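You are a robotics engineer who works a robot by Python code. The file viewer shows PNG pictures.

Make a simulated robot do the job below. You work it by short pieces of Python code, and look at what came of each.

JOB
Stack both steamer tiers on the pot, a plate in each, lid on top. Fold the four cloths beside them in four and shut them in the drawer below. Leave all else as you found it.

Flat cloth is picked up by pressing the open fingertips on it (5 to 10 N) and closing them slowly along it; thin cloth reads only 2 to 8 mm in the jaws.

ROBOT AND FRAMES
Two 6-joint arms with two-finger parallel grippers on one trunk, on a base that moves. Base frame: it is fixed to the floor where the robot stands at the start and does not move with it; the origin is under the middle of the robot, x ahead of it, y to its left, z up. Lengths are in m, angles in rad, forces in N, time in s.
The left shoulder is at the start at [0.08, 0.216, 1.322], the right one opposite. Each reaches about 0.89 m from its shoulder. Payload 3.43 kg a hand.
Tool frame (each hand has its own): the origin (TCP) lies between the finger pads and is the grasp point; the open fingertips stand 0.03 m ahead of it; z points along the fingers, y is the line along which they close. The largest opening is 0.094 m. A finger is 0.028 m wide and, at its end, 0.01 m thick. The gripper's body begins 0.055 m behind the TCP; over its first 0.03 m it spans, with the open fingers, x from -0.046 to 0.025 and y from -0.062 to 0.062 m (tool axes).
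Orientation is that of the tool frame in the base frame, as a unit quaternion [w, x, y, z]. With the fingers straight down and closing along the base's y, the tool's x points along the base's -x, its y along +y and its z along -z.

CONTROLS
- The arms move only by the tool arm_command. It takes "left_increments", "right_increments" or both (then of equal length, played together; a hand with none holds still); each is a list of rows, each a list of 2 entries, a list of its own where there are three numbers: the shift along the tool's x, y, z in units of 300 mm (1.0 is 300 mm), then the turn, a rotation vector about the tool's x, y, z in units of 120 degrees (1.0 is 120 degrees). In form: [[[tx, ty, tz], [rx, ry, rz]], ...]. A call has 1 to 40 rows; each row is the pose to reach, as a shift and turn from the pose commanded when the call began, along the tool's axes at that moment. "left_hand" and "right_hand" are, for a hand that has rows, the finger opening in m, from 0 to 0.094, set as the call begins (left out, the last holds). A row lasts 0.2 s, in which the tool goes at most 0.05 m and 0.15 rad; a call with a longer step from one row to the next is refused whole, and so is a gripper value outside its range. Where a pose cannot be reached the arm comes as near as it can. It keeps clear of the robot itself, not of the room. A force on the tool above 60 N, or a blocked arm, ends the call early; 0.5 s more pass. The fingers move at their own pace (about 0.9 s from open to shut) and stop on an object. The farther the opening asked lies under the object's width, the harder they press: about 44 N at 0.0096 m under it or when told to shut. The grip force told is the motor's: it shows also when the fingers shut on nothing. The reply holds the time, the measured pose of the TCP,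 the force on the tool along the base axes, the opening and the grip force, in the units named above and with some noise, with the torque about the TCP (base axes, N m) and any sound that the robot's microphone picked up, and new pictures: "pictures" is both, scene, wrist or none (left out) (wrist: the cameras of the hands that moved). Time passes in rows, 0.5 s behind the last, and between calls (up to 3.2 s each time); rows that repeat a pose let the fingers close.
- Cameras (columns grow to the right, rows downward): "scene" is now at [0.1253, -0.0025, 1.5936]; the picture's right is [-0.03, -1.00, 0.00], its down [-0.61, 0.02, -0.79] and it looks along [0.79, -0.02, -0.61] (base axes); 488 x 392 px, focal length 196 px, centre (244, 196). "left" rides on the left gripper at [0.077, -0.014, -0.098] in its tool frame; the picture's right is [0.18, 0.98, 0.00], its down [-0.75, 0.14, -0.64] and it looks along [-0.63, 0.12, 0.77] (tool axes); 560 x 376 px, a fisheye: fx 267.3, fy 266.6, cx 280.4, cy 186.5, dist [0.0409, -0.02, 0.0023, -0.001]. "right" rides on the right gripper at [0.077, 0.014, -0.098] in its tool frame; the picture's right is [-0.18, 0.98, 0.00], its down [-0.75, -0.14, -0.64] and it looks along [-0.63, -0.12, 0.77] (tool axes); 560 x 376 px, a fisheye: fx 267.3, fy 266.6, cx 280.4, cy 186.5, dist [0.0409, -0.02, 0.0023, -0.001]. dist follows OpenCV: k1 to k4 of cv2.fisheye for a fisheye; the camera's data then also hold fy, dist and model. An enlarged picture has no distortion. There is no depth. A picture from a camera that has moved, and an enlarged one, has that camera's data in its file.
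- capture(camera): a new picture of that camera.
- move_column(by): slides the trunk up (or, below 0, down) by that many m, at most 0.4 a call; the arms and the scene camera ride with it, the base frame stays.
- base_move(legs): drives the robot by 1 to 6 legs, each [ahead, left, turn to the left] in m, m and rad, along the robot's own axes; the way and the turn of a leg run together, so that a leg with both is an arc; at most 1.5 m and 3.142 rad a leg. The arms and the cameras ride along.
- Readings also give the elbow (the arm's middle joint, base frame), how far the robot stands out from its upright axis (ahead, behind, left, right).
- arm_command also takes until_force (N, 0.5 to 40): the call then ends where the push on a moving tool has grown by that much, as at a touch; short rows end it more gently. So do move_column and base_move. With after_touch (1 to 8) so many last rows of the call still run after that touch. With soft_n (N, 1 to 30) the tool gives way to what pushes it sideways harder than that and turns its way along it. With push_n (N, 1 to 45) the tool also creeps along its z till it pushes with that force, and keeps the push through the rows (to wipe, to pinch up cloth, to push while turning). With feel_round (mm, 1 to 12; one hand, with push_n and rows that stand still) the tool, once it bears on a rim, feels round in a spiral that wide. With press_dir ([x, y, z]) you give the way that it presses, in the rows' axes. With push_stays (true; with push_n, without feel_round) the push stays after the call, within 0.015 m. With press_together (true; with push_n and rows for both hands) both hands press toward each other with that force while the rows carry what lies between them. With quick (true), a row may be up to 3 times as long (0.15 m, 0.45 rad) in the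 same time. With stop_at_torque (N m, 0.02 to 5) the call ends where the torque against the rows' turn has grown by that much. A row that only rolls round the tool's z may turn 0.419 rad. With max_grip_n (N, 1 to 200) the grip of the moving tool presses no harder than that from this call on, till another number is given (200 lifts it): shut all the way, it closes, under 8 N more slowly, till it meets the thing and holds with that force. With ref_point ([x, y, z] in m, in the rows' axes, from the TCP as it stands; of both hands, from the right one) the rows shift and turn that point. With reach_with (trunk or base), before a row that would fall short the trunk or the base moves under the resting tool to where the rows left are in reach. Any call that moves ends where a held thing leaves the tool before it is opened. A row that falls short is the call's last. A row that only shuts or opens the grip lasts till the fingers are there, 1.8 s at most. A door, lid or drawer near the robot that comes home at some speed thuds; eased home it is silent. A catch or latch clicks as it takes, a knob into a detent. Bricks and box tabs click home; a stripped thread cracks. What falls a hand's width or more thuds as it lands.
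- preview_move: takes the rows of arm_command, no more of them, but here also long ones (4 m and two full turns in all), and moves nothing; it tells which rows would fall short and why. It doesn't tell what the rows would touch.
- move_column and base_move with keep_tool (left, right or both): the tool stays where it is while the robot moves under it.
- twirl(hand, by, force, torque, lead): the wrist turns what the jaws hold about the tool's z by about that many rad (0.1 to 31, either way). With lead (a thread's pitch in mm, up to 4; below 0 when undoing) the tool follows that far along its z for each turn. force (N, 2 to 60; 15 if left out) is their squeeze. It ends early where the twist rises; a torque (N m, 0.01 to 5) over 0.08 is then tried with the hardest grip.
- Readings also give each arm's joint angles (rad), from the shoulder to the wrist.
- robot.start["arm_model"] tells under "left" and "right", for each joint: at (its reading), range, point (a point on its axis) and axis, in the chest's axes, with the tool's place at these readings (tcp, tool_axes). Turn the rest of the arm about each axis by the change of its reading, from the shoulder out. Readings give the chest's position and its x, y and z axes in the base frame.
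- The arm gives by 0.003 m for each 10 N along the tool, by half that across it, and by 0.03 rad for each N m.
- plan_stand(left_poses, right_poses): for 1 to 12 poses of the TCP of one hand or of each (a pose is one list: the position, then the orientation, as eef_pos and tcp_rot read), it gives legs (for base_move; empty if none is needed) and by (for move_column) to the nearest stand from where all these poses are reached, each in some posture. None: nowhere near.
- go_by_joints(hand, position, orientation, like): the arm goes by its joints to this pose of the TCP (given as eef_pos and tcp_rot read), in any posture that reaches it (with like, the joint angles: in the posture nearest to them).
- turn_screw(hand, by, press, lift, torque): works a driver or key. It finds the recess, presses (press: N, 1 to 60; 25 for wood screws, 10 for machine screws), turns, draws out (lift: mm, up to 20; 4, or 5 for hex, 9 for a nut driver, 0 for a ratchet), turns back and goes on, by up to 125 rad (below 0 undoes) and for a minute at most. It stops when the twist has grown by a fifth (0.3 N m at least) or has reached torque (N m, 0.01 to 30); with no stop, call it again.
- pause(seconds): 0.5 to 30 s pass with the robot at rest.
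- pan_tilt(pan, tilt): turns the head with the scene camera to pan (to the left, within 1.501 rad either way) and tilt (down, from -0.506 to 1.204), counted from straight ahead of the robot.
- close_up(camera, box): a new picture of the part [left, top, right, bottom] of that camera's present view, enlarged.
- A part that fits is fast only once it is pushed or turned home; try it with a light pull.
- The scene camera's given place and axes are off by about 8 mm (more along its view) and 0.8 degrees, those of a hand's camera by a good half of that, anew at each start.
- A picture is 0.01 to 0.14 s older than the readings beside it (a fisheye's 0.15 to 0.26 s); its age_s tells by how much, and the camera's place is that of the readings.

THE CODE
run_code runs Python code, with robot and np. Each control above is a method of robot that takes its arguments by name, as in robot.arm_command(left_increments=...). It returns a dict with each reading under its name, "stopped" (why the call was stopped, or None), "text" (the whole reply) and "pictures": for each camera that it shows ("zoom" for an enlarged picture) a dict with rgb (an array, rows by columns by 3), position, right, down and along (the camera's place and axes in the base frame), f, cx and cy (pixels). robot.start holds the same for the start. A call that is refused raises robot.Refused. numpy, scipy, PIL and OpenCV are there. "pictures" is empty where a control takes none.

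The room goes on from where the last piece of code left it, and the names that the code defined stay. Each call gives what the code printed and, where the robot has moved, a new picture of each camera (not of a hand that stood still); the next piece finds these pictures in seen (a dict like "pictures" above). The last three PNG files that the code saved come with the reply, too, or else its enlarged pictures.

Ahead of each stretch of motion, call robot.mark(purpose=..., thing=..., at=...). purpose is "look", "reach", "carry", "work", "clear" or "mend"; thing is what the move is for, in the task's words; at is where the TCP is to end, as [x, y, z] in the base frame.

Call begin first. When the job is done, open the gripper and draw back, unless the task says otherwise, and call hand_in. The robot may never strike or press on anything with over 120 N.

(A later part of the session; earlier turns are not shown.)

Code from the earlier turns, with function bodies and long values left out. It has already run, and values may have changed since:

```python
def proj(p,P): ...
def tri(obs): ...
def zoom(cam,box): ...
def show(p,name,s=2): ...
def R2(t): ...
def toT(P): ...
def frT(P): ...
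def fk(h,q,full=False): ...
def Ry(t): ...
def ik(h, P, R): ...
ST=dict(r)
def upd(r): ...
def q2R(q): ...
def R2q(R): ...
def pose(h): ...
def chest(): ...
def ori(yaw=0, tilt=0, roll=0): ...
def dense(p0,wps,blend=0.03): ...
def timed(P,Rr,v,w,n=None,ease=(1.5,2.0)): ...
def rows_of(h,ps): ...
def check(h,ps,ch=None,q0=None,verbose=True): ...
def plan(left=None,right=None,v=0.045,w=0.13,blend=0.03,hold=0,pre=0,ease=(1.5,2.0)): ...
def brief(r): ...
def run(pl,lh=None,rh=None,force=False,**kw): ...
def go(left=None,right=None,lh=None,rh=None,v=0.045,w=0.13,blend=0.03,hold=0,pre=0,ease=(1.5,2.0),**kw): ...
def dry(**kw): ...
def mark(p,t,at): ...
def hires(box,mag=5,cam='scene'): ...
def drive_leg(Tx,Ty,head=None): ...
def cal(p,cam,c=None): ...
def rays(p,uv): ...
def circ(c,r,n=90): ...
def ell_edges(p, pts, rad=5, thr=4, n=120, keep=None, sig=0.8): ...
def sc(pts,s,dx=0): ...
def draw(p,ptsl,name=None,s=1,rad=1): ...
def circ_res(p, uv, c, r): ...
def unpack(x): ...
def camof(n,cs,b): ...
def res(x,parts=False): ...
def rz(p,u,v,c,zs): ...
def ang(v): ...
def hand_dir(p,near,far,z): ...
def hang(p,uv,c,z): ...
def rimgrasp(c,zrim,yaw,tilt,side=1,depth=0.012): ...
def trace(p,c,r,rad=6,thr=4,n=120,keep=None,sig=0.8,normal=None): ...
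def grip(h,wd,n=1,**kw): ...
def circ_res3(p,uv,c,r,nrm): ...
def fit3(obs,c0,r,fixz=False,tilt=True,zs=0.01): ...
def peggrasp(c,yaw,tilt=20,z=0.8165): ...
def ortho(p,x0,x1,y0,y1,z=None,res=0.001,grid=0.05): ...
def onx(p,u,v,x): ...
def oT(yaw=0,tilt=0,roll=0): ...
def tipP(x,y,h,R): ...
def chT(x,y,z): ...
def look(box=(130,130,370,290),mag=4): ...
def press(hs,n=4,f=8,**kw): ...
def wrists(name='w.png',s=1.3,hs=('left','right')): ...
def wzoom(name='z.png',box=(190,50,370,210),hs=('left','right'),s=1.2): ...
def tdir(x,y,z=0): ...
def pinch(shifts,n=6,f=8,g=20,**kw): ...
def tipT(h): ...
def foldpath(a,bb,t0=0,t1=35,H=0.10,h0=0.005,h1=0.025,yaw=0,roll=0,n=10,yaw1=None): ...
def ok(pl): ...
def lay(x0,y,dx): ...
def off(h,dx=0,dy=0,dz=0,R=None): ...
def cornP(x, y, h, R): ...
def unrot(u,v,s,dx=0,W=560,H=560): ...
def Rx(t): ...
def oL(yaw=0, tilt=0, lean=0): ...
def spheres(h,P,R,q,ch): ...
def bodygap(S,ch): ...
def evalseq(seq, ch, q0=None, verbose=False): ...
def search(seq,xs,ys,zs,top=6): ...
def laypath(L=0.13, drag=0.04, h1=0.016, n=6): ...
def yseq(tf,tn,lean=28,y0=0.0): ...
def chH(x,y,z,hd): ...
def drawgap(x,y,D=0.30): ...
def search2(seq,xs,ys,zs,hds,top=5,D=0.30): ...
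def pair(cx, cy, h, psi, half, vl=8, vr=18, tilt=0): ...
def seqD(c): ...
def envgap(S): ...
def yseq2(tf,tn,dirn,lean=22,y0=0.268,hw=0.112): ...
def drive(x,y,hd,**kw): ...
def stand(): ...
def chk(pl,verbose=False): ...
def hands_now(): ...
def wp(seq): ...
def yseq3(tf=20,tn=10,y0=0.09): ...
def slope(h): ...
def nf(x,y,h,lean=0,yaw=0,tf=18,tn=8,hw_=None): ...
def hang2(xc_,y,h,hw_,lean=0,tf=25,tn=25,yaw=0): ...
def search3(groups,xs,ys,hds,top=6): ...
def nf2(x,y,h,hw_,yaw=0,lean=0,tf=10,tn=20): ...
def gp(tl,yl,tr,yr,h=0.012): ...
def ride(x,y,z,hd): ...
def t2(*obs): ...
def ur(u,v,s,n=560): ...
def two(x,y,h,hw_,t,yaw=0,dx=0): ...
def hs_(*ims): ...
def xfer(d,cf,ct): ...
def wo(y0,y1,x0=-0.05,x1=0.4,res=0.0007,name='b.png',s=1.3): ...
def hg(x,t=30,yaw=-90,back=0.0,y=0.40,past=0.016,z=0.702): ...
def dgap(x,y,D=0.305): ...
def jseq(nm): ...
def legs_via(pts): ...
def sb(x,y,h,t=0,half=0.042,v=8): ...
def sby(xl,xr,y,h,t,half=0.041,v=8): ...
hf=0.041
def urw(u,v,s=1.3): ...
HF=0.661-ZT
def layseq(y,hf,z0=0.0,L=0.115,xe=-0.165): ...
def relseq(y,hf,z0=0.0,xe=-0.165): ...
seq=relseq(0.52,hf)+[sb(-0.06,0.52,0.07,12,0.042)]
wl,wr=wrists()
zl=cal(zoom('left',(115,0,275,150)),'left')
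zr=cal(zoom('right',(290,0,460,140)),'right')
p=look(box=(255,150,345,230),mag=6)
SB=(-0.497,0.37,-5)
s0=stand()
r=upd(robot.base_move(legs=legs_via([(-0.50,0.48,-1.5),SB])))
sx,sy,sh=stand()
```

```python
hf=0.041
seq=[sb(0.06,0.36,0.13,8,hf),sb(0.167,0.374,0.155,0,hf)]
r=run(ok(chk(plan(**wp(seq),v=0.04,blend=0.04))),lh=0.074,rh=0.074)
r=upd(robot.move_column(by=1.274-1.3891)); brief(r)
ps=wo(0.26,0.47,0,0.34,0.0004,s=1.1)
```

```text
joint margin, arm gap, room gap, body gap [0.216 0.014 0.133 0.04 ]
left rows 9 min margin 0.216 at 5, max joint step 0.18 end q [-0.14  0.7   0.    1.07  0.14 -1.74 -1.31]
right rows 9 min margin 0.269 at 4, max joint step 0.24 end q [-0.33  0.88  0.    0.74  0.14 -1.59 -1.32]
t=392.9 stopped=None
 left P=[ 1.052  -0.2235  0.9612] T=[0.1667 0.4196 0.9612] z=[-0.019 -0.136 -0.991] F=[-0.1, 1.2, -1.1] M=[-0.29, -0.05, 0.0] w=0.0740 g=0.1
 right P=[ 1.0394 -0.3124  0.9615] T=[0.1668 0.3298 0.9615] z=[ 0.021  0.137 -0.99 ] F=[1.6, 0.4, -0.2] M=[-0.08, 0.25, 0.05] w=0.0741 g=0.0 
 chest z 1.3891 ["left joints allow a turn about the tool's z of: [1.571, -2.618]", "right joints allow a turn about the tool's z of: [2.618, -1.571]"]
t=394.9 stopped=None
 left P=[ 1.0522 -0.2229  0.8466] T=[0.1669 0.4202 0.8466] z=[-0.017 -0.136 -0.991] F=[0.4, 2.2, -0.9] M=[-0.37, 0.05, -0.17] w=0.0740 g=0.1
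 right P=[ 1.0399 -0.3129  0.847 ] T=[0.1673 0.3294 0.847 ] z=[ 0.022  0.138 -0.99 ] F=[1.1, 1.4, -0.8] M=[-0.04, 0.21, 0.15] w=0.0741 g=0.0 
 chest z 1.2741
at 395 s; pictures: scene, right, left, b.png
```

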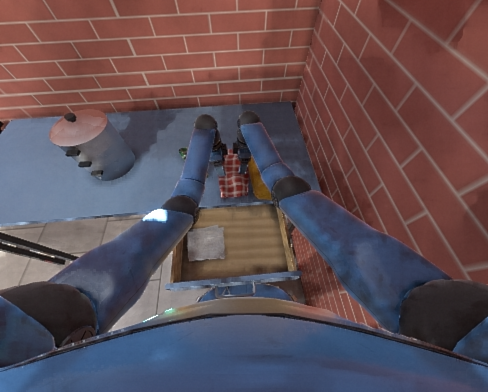

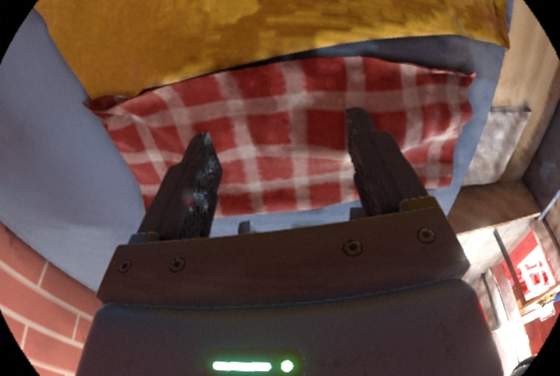

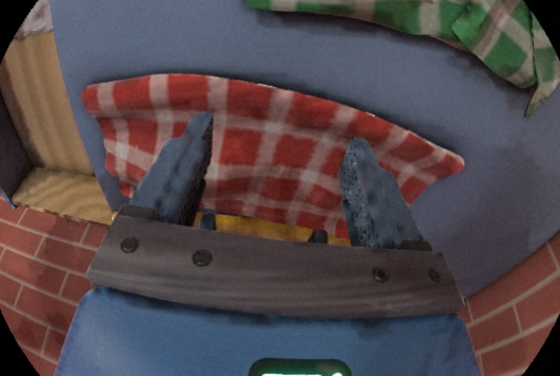

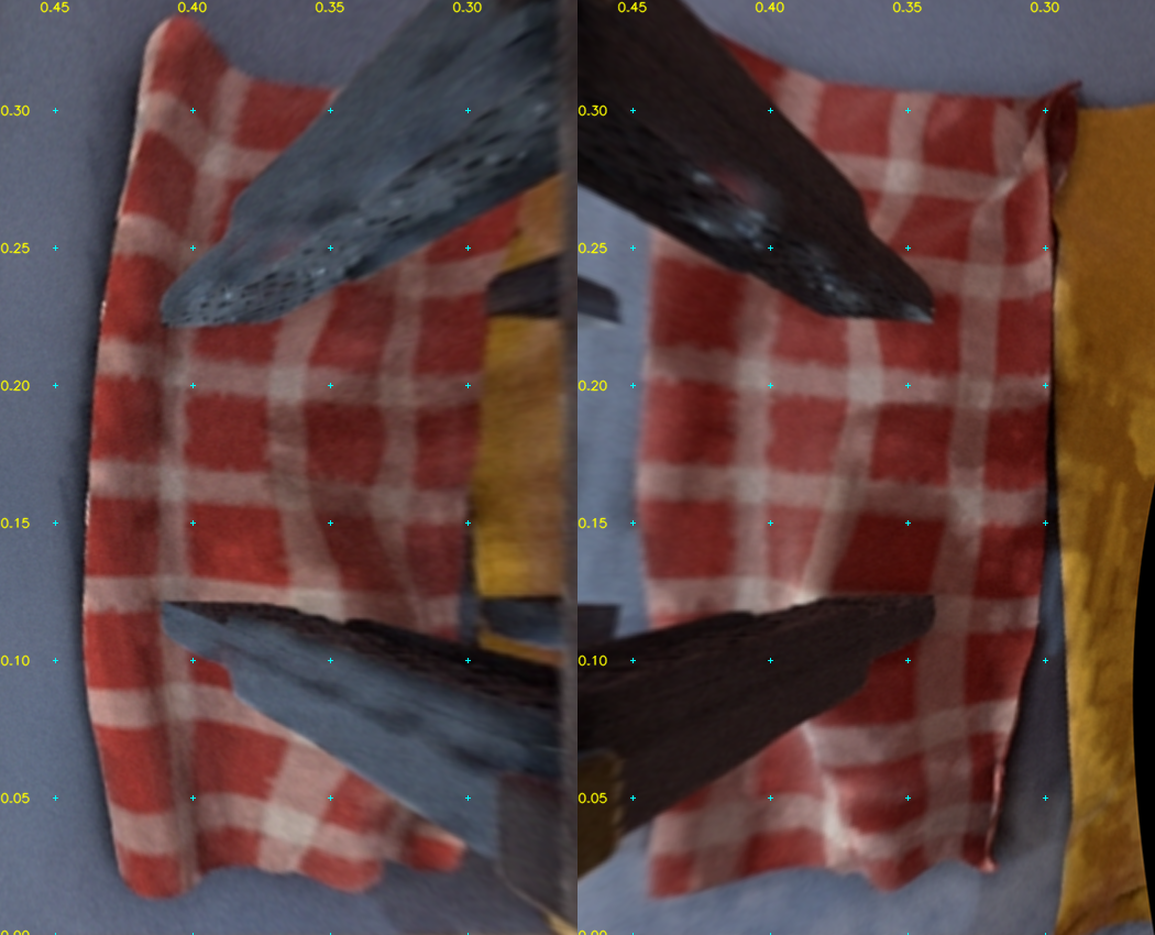

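```python
seq=[sb(0.167,0.374,0.0115,0,hf)]
r=run(ok(chk(plan(**wp(seq),v=0.012,ease=(1.5,2.5)))))
r=press(['left','right'],5,10)
print(slope('left'),slope('right'))
mark('work','red cloth',pose('right')[0])
r=pinch({'left':(0,0),'right':(0,0)},f=10)
zl,zr=wzoom('z.png',box=(200,40,370,200),s=1.3); ps=wo(0.26,0.47,0,0.34,0.0004,s=1.1)
```

```text
joint margin, arm gap, room gap, body gap [0.271 0.014 0.088 0.082]
left rows 5 min margin 0.271 at 0, max joint step 0.03 end q [-0.14  0.7   0.    0.99  0.14 -1.66 -1.33]
right rows 5 min margin 0.396 at 4, max joint step 0.04 end q [-0.33  0.9   0.    0.61  0.14 -1.48 -1.34]
t=396.1 stopped=None
 left P=[ 1.0521 -0.2242  0.8178] T=[0.1669 0.4189 0.8178] z=[-0.018 -0.137 -0.99 ] F=[2.1, 1.0, 1.3] M=[-0.26, 0.2, -0.03] w=0.0740 g=0.1
 right P=[ 1.0388 -0.3136  0.8173] T=[0.1663 0.3285 0.8173] z=[ 0.02   0.139 -0.99 ] F=[-0.1, 0.3, -1.9] M=[0.09, 0.09, 0.31] w=0.0741 g=0.1 
 chest z 1.2741 ["left joints allow a turn about the tool's z of: [1.571, -2.618]", "right joints allow a turn about the tool's z of: [2.618, -1.571]"]
t=397.3 stopped=None
 left P=[ 1.0512 -0.2249  0.8137] T=[0.1661 0.4181 0.8137] z=[-0.02  -0.141 -0.99 ] F=[-0.4, 0.3, 8.9] M=[0.14, -0.04, 0.08] w=0.0740 g=0.0
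 right P=[ 1.0394 -0.3127  0.8138] T=[0.1668 0.3295 0.8138] z=[ 0.021  0.131 -0.991] F=[0.8, -2.1, 9.8] M=[-0.18, 0.48, 0.27] w=0.0741 g=0.1 
 chest z 1.2743 ["left joints allow a turn about the tool's z of: [1.571, -2.618]", "right joints allow a turn about the tool's z of: [2.618, -1.571]"]
0.0001500225033755076 -0.001574662933094842
t=402.9 stopped=None
 left P=[ 1.0518 -0.226   0.814 ] T=[0.1669 0.4171 0.814 ] z=[-0.022 -0.145 -0.989] F=[0.5, -0.2, 11.2] M=[-0.11, -0.04, -0.17] w=0.0038 g=23.4
 right P=[ 1.0401 -0.3116  0.814 ] T=[0.1674 0.3307 0.814 ] z=[ 0.021  0.137 -0.99 ] F=[0.9, 1.3, 10.2] M=[0.1, 0.32, 0.17] w=0.0042 g=21.1 
 chest z 1.2742 ["left joints allow a turn about the tool's z of: [1.571, -2.618]", "right joints allow a turn about the tool's z of: [2.618, -1.571]"]
at 403 s; pictures: scene, right, left, z.png, b.png
```

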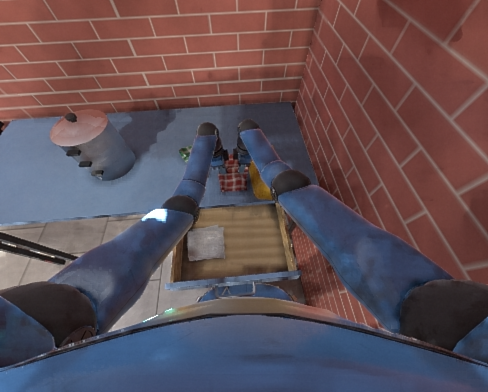

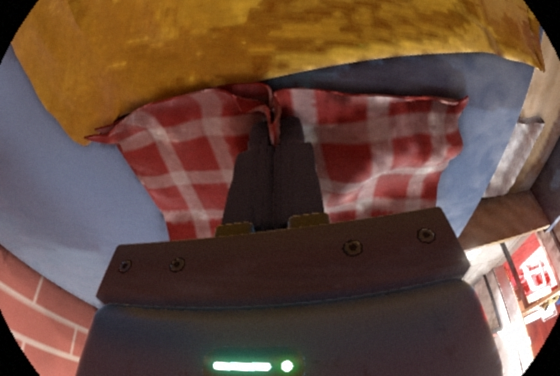

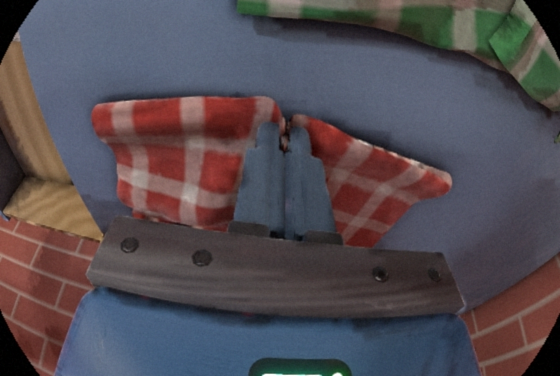

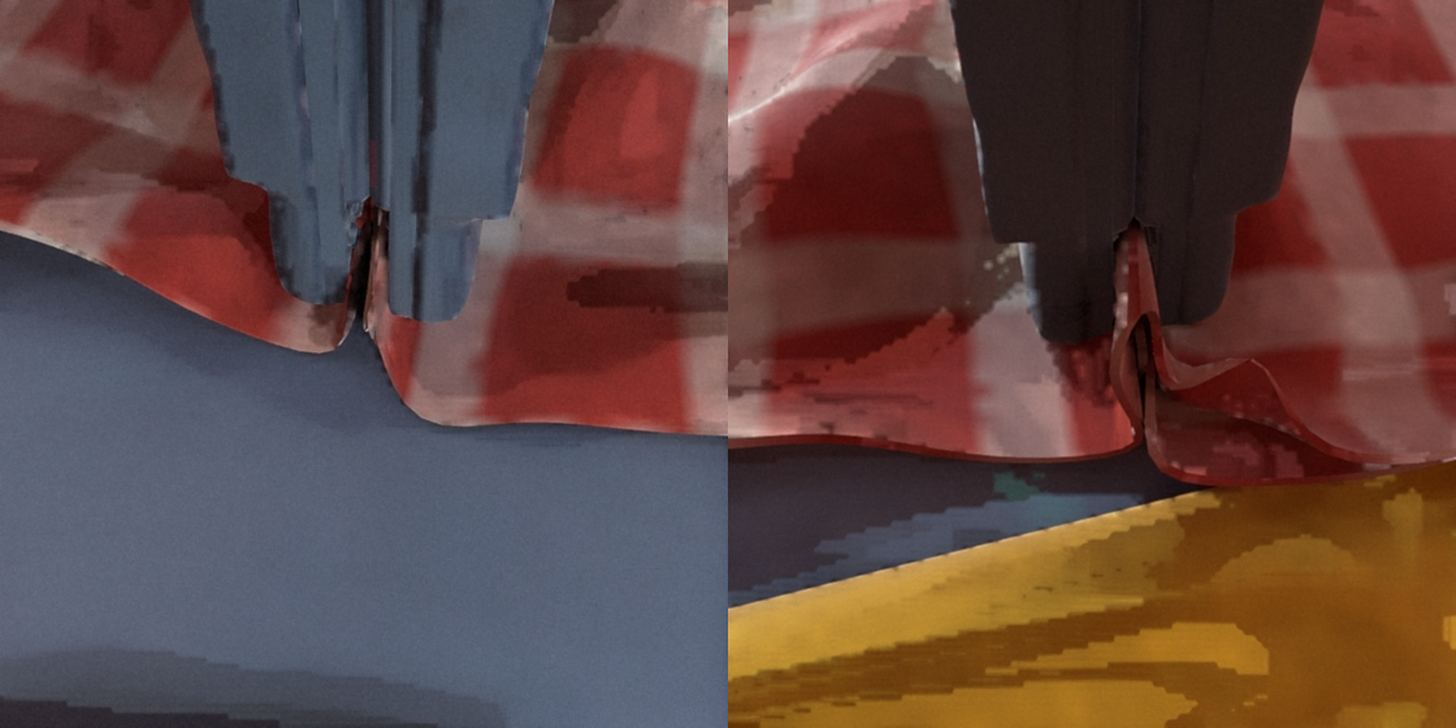

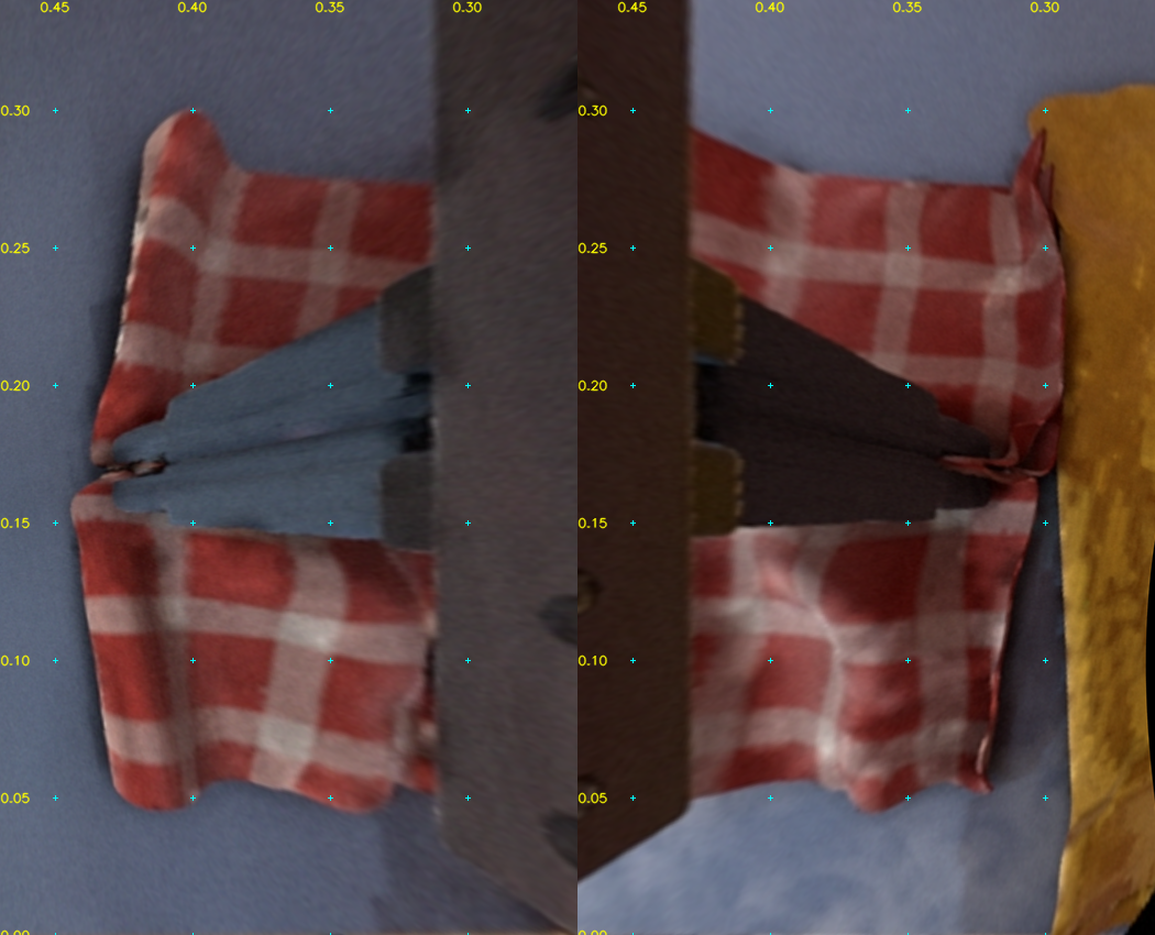

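```python
r=run(ok(chk(plan(**wp([sb(0.166,0.374,0.035,1,0.0405)]),v=0.015,ease=(2,1)))),lh=0,rh=0,max_grip_n=200)
r=upd(robot.move_column(by=1.389-1.2742))
hf=0.0405
seq=[sb(0.10,0.36,0.155,12,hf),sb(0.0,0.31,0.15,19,hf),sb(-0.035,0.29,0.125,17,hf),sb(-0.035,0.29,0.045,8,hf)]
mark('carry','red cloth',sb(-0.162,0.29,HF+0.02,22)['right'][0])
r=run(ok(chk(plan(**wp(seq),v=0.026,blend=0.025,ease=(2,2.5),hold=1))))
wl,wr=wrists()
p=cal(zoom('scene',(200,170,320,290)),'scene'); show(p,'b.png',2)
```

```text
joint margin, arm gap, room gap, body gap [0.288 0.012 0.087 0.081]
left rows 4 min margin 0.288 at 3, max joint step 0.04 end q [-0.15  0.69  0.    1.08  0.13 -1.72 -1.32]
right rows 4 min margin 0.359 at 0, max joint step 0.07 end q [-0.33  0.86  0.    0.75  0.13 -1.57 -1.33]
t=404.2 stopped=None
 left P=[ 1.051  -0.2244  0.8362] T=[0.1659 0.4185 0.8362] z=[-0.011 -0.136 -0.991] F=[0.6, -1.4, -1.4] M=[-0.38, 0.15, -0.12] w=0.0035 g=44.3
 right P=[ 1.0375 -0.3125  0.8348] T=[0.1649 0.3294 0.8348] z=[ 0.031  0.141 -0.99 ] F=[2.8, 4.2, -1.7] M=[-0.1, 0.41, -0.01] w=0.0038 g=43.7 
 chest z 1.2741 ["left joints allow a turn about the tool's z of: [1.571, -2.618]", "right joints allow a turn about the tool's z of: [4.189, -1.571]"]
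joint margin, arm gap, room gap, body gap [0.25  0.013 0.126 0.032]
left rows 16 min margin 0.250 at 2, max joint step 0.17 end q [-0.49  0.11  0.    1.64  0.04 -1.56 -1.  ]
right rows 16 min margin 0.282 at 6, max joint step 0.22 end q [-0.26  0.05  0.    1.72  0.11 -1.61 -1.39]
t=410.6 stopped=None
 left P=[ 0.8364 -0.279   0.85  ] T=[-0.0389  0.3343  0.85  ] z=[ 0.124 -0.159 -0.98 ] F=[0.7, -2.1, 1.6] M=[-0.29, 0.3, 0.06] w=0.0035 g=43.7
 right P=[ 0.8233 -0.3678  0.8505] T=[-0.0394  0.2445  0.8505] z=[ 0.162  0.114 -0.98 ] F=[3.5, 5.6, -0.5] M=[-0.21, 0.5, 0.18] w=0.0036 g=43.5 
 chest z 1.3879 ["left joints allow a turn about the tool's z of: [1.92, -2.618]", "right joints allow a turn about the tool's z of: [2.618, -1.571]"]
at 411 s; pictures: scene, right, left, w.png, b.png
```

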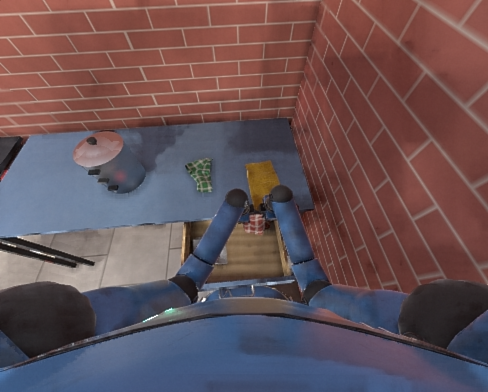

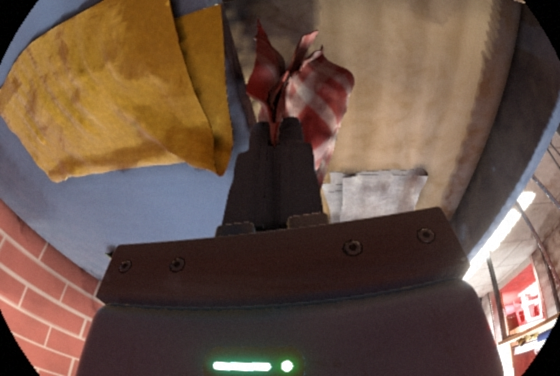

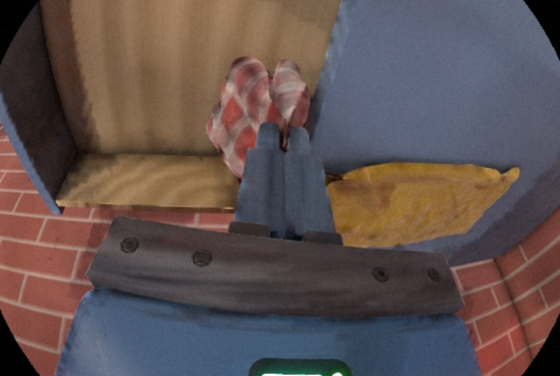

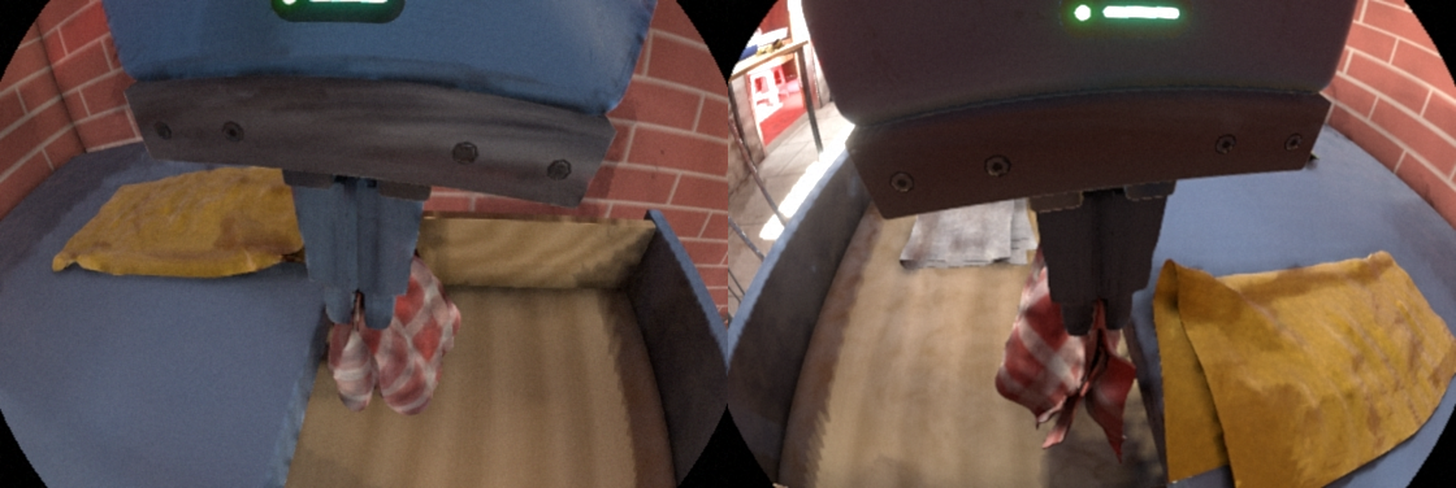

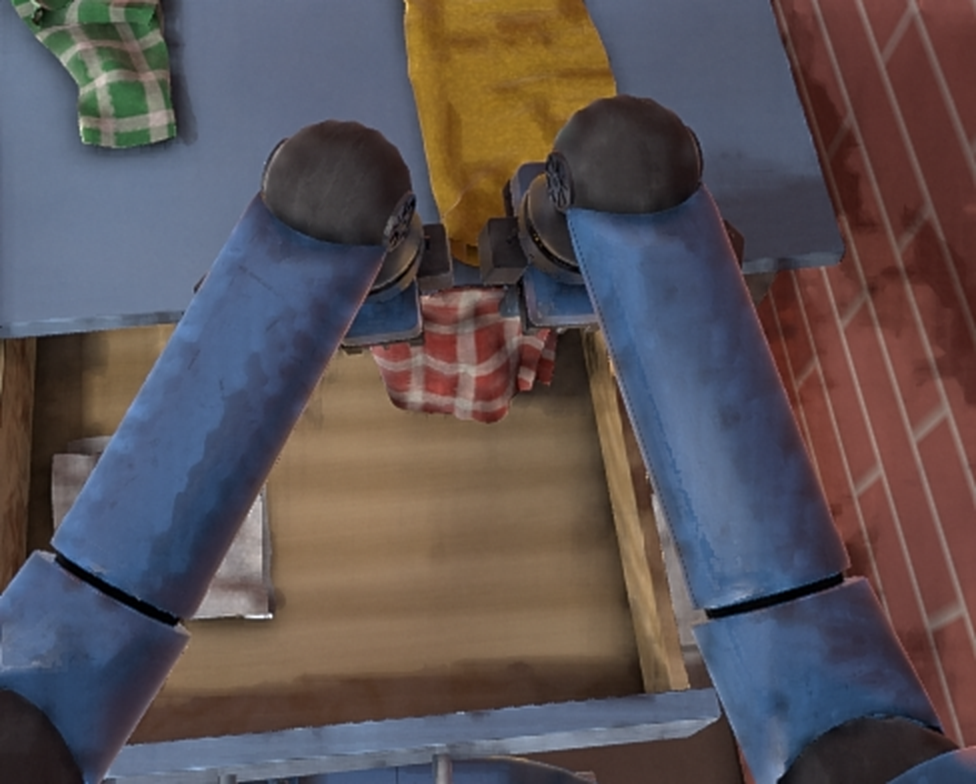

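```python
seq=layseq(0.29,hf,L=0.11)
r=run(ok(chk(plan(**wp(seq),v=0.018,blend=0.015,ease=(2,2.5),hold=1))))
wl,wr=wrists()
p=look(box=(180,180,320,300),mag=4); show(ortho(p,-0.32,0.05,0.13,0.5,z=0.665,res=0.0005),'a.png',1)
```

```text
joint margin, arm gap, room gap, body gap [0.417 0.013 0.068 0.009]
left rows 15 min margin 0.463 at 0, max joint step 0.10 end q [-0.91 -0.2   0.    1.48 -0.33 -0.95 -0.45]
right rows 15 min margin 0.417 at 0, max joint step 0.09 end q [-0.44 -0.38  0.    1.62 -0.01 -0.8  -1.24]
t=414.7 stopped=None
 left P=[ 0.6993 -0.2589  0.711 ] T=[-0.1775  0.3349  0.711 ] z=[ 0.376 -0.194 -0.906] F=[0.5, -2.9, 1.6] M=[0.0, 0.24, 0.02] w=0.0035 g=44.2
 right P=[ 0.6865 -0.3471  0.7122] T=[-0.1777  0.2458  0.7122] z=[ 0.41   0.083 -0.908] F=[3.0, 5.7, -0.6] M=[-0.35, 0.44, -0.07] w=0.0036 g=44.1 
 chest z 1.3879 ["left joints allow a turn about the tool's z of: [2.443, -2.618]", "right joints allow a turn about the tool's z of: [2.618, -1.745]"]
at 415 s; pictures: scene, right, left, w.png, a.png
```

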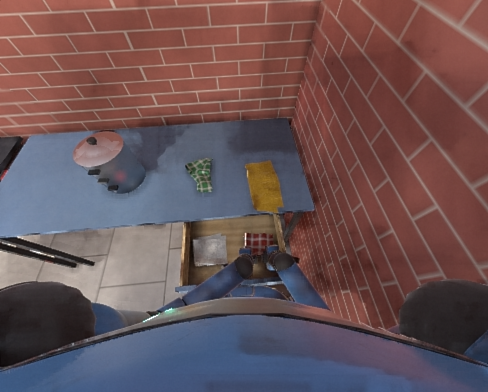

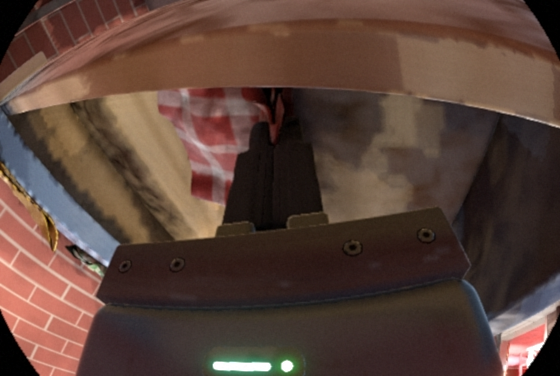

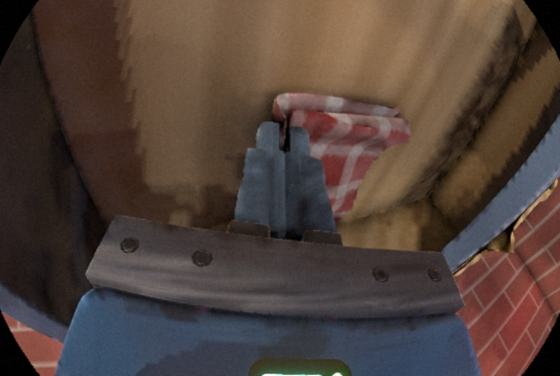

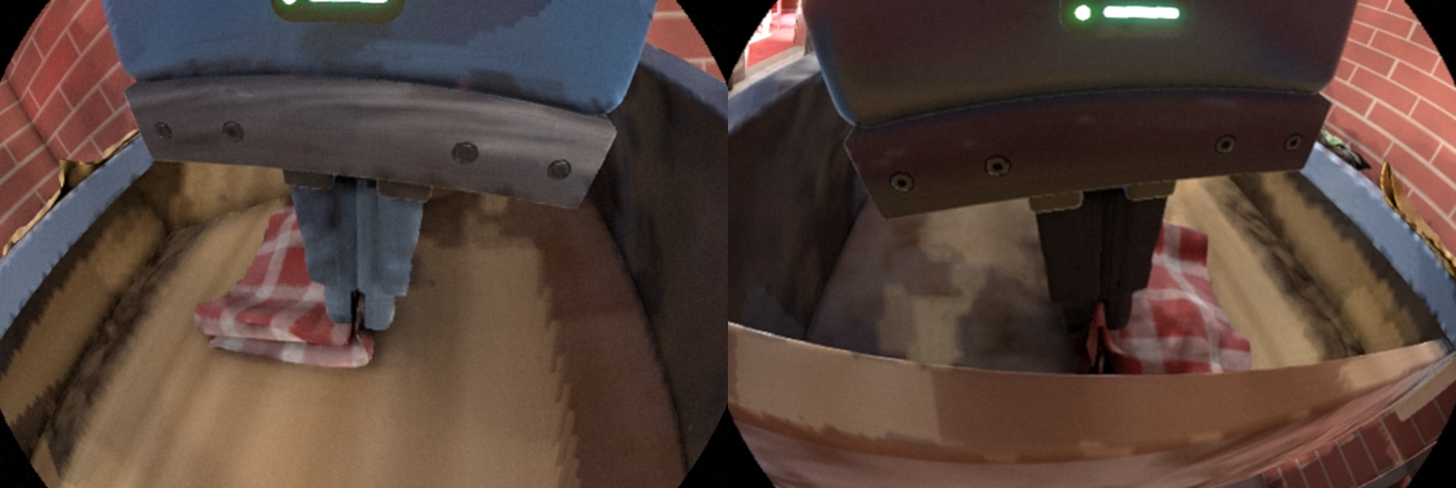

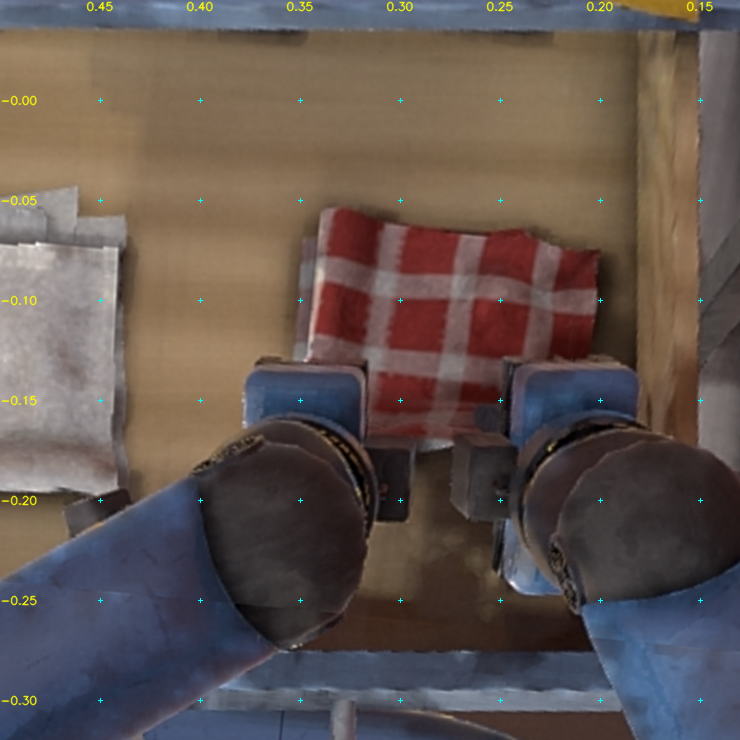

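```python
seq=relseq(0.29,hf)+[sb(-0.05,0.27,0.085,12,0.042)]
mark('clear','red cloth',seq[-1]['right'][0])
r=run(ok(chk(plan(**wp(seq),v=0.025,blend=0.012,ease=(2.5,2),pre=3))),lh=0.022,rh=0.022)
zl=cal(zoom('left',(95,10,275,190)),'left'); zr=cal(zoom('right',(280,0,470,160)),'right'); show(hs_(np.rot90(zl['rgb'],2),np.rot90(zr['rgb'],2)),'z.png',1.3)
p=look(box=(180,180,320,300),mag=4); show(ortho(p,-0.32,0.05,0.13,0.5,z=0.665,res=0.0005),'a.png',1)
ps=wo(0.11,0.33,-0.04,0.33,0.0004,s=1.0)
```

```text
joint margin, arm gap, room gap, body gap [0.337 0.013 0.085 0.002]
left rows 16 min margin 0.379 at 15, max joint step 0.10 end q [-0.58  0.09  0.    1.79 -0.02 -1.63 -0.92]
right rows 16 min margin 0.337 at 15, max joint step 0.13 end q [-0.22 -0.02  0.    1.92  0.11 -1.67 -1.43]
t=418.8 stopped=None
 left P=[ 0.8165 -0.2945  0.8911] T=[-0.0564  0.3162  0.8911] z=[ 0.187 -0.166 -0.968] F=[-0.9, 0.2, 0.6] M=[0.01, 0.02, -0.11] w=0.0225 g=0.1
 right P=[ 0.8033 -0.3861  0.8912] T=[-0.0566  0.2236  0.8912] z=[ 0.232  0.106 -0.967] F=[1.9, 2.9, 0.2] M=[-0.39, 0.39, 0.05] w=0.0217 g=0.0 
 chest z 1.3879 ["left joints allow a turn about the tool's z of: [2.094, -3.84]", "right joints allow a turn about the tool's z of: [2.618, -1.571]"]
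at 419 s; pictures: scene, right, left, z.png, a.png, b.png
```

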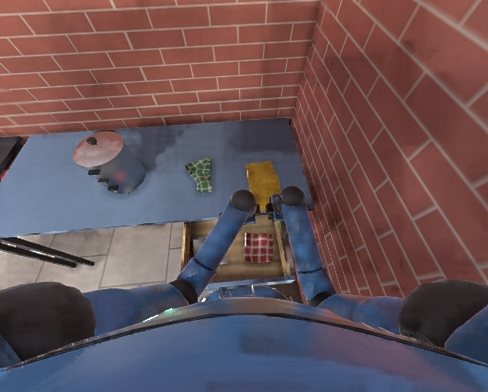

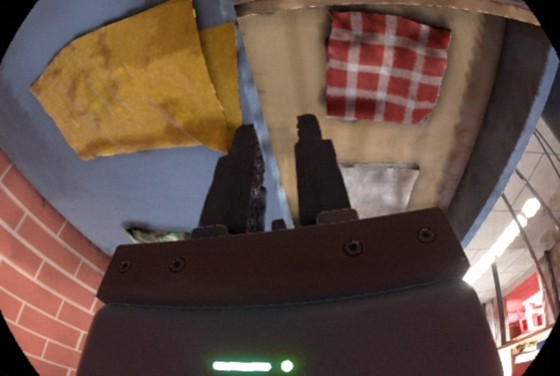

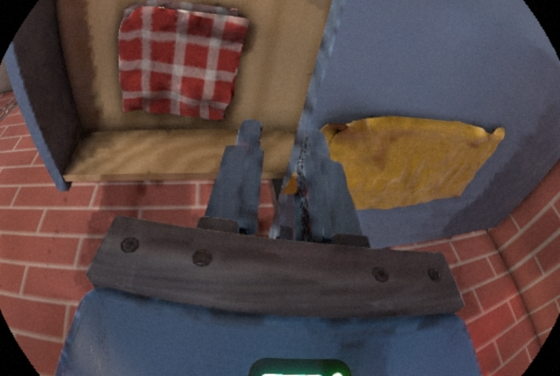

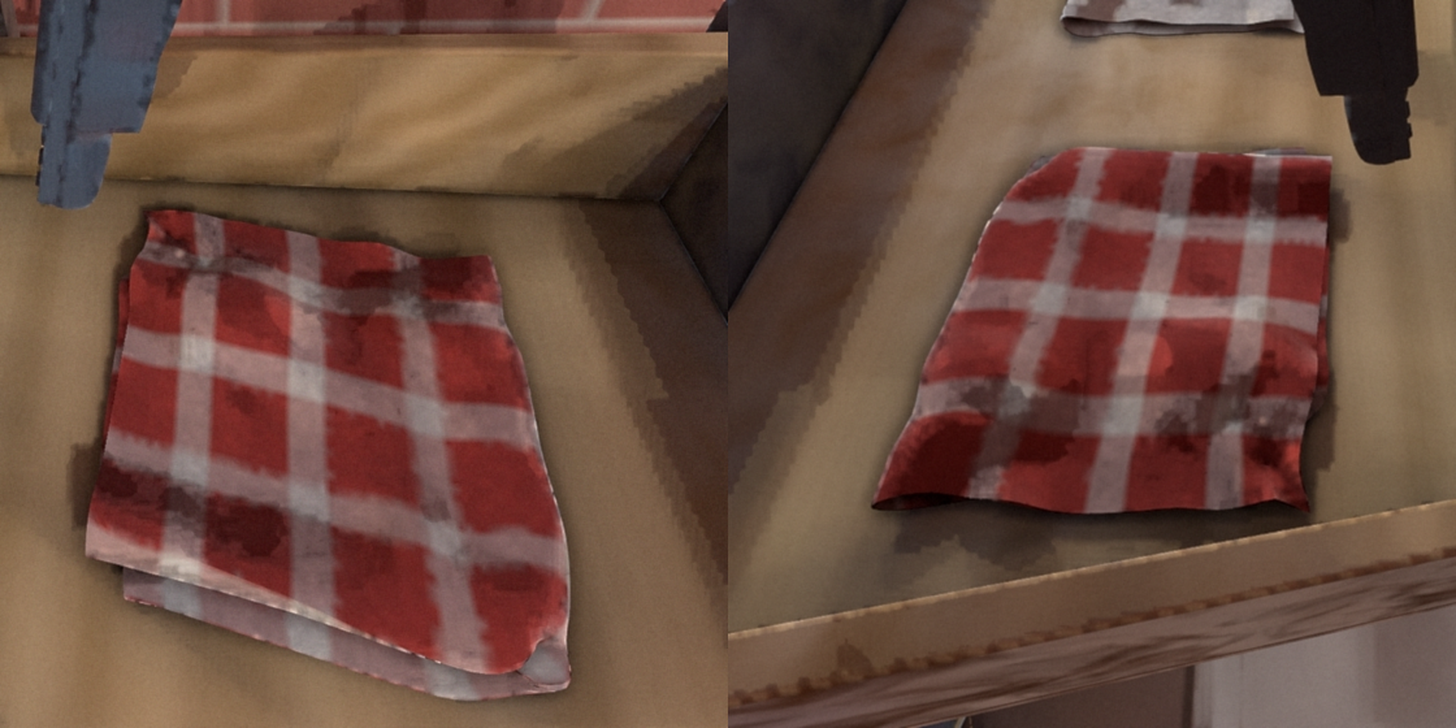

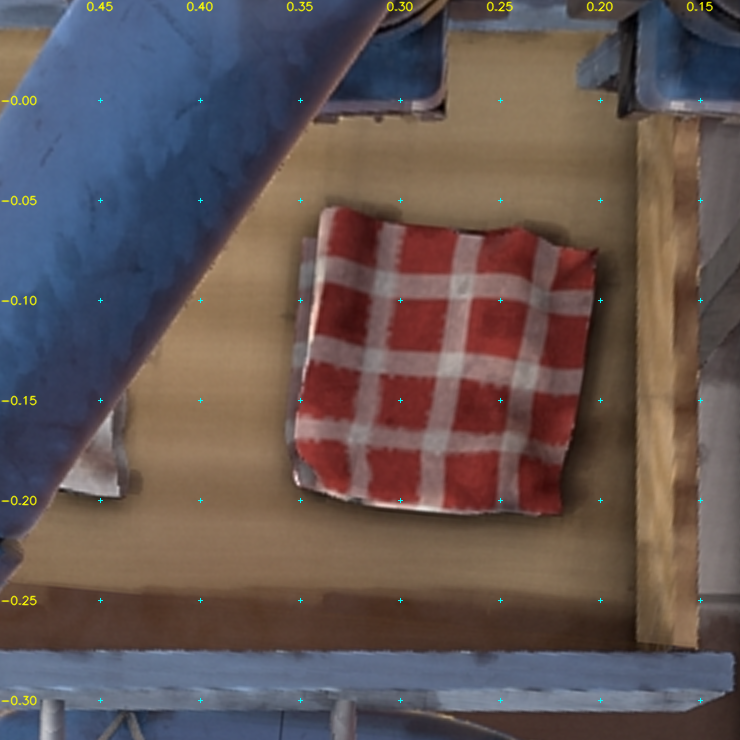

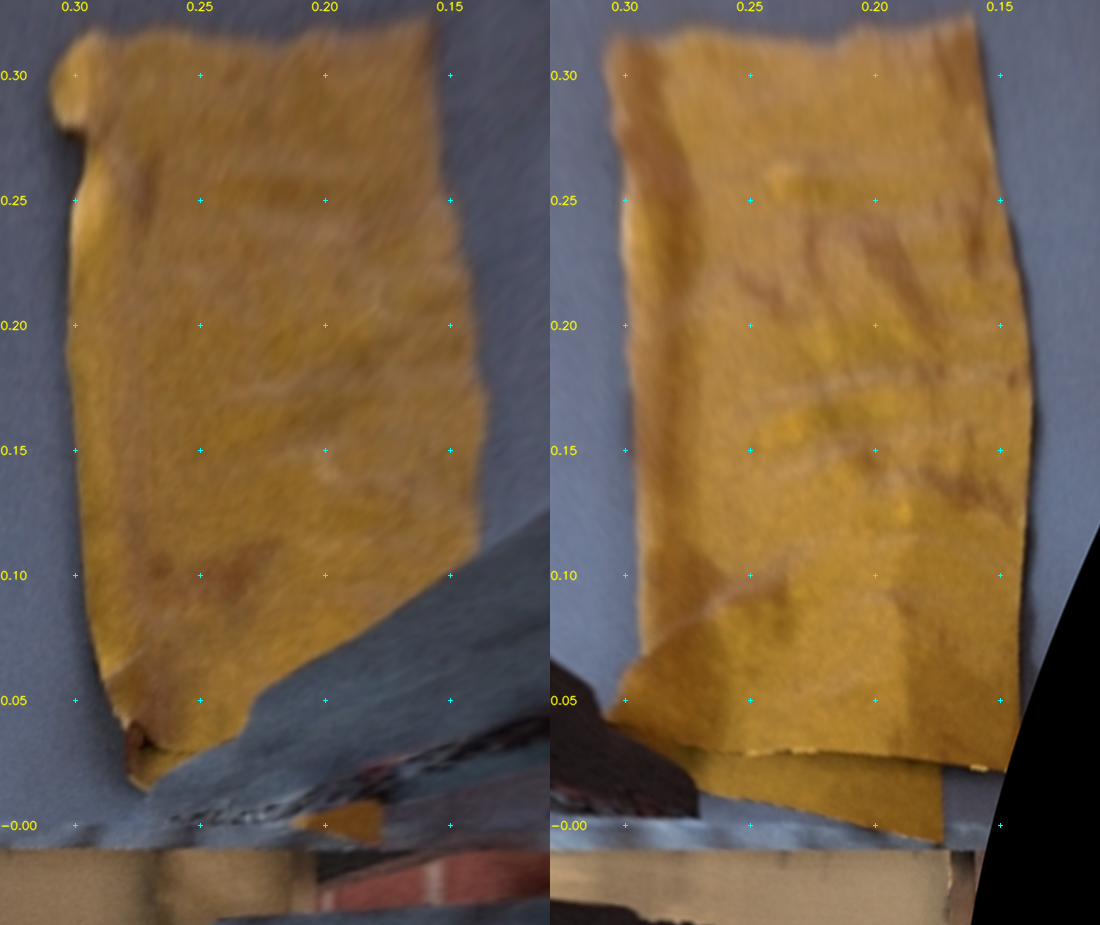

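```python
RR=oT(90,20)
hvl=sb(0.10,0.275,0.13,6,hf)['left']
Rq=[cornP(0.03,0.17,0.07,oL(90,6,-14)),cornP(0.066,0.151,0.03,RR),cornP(0.066,0.151,0.0085,RR)]
pl=ok(chk(plan(right=Rq,left=[hvl],v=0.03,blend=0.015,ease=(1.5,3))))
mark('reach','yellow cloth',Rq[-1][0])
r=run(pl,rh=0.0,lh=0.074)
r=press(['right'],3,5)
mark('work','yellow cloth',Rq[-1][0]+tdir(-0.028,0,0))
P,R=pose('right')
r=upd(robot.arm_command(right_increments=rows_of('right',[(P+tdir(-0.029*s,0,0),R) for s in (0.15,0.4,0.65,0.88,1,1)]),push_n=4)); brief(r)
ps=wo(0.11,0.33,-0.04,0.33,0.0004,s=1.0)
p=look(box=(225,140,305,225),mag=6); show(ortho(p,-0.04,0.36,0.1,0.34,res=0.00045,grid=0.025),'a.png',1)
```

```text
joint margin, arm gap, room gap, body gap [0.314 0.022 0.062 0.029]
left rows 9 min margin 0.318 at 5, max joint step 0.08 end q [-0.37  0.52  0.    1.31  0.08 -1.68 -1.11]
right rows 9 min margin 0.314 at 3, max joint step 0.19 end q [ 0.05  0.46  0.    1.01  0.35 -1.53 -1.73]
t=421.0 stopped=None
 left P=[ 0.9693 -0.3129  0.9357] T=[0.0974 0.3194 0.9357] z=[ 0.085 -0.153 -0.985] F=[0.7, 1.1, 0.7] M=[-0.25, 0.04, -0.15] w=0.0738 g=0.0
 right P=[ 0.9144 -0.4721  0.8179] T=[0.0655 0.1541 0.8179] z=[ 0.046  0.338 -0.94 ] F=[0.6, 0.4, -1.0] M=[-0.04, 0.2, 0.25] w=0.0000 g=34.3 
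 chest z 1.3879 ["left joints allow a turn about the tool's z of: [1.745, -4.014]", "right joints allow a turn about the tool's z of: [4.712, -1.222]"]
t=421.9 stopped=None
 left P=[ 0.9684 -0.3128  0.9363] T=[0.0965 0.3194 0.9363] z=[ 0.087 -0.153 -0.984] F=[-0.1, 1.5, -0.1] M=[-0.34, -0.1, -0.08] w=0.0738 g=0.0
 right P=[ 0.9148 -0.4708  0.8144] T=[0.0657 0.1554 0.8144] z=[ 0.049  0.335 -0.941] F=[0.0, -0.7, 6.1] M=[-0.18, 0.24, 0.21] w=0.0000 g=34.3 
 chest z 1.388 ["right joints allow a turn about the tool's z of: [4.712, -1.222]"]
t=423.3 stopped=None
 left P=[ 0.9688 -0.3126  0.9363] T=[0.0969 0.3197 0.9363] z=[ 0.087 -0.153 -0.984] F=[0.0, 1.6, -0.1] M=[-0.33, -0.09, -0.1] w=0.0738 g=0.0
 right P=[ 0.8878 -0.466   0.8144] T=[0.0383 0.1564 0.8144] z=[ 0.051  0.334 -0.941] F=[5.3, 1.9, 4.3] M=[-0.17, 0.32, 0.35] w=0.0000 g=33.8 
 chest z 1.3879 ["right joints allow a turn about the tool's z of: [4.712, -1.222]"]
at 423 s; pictures: scene, right, left, b.png, a.png
```

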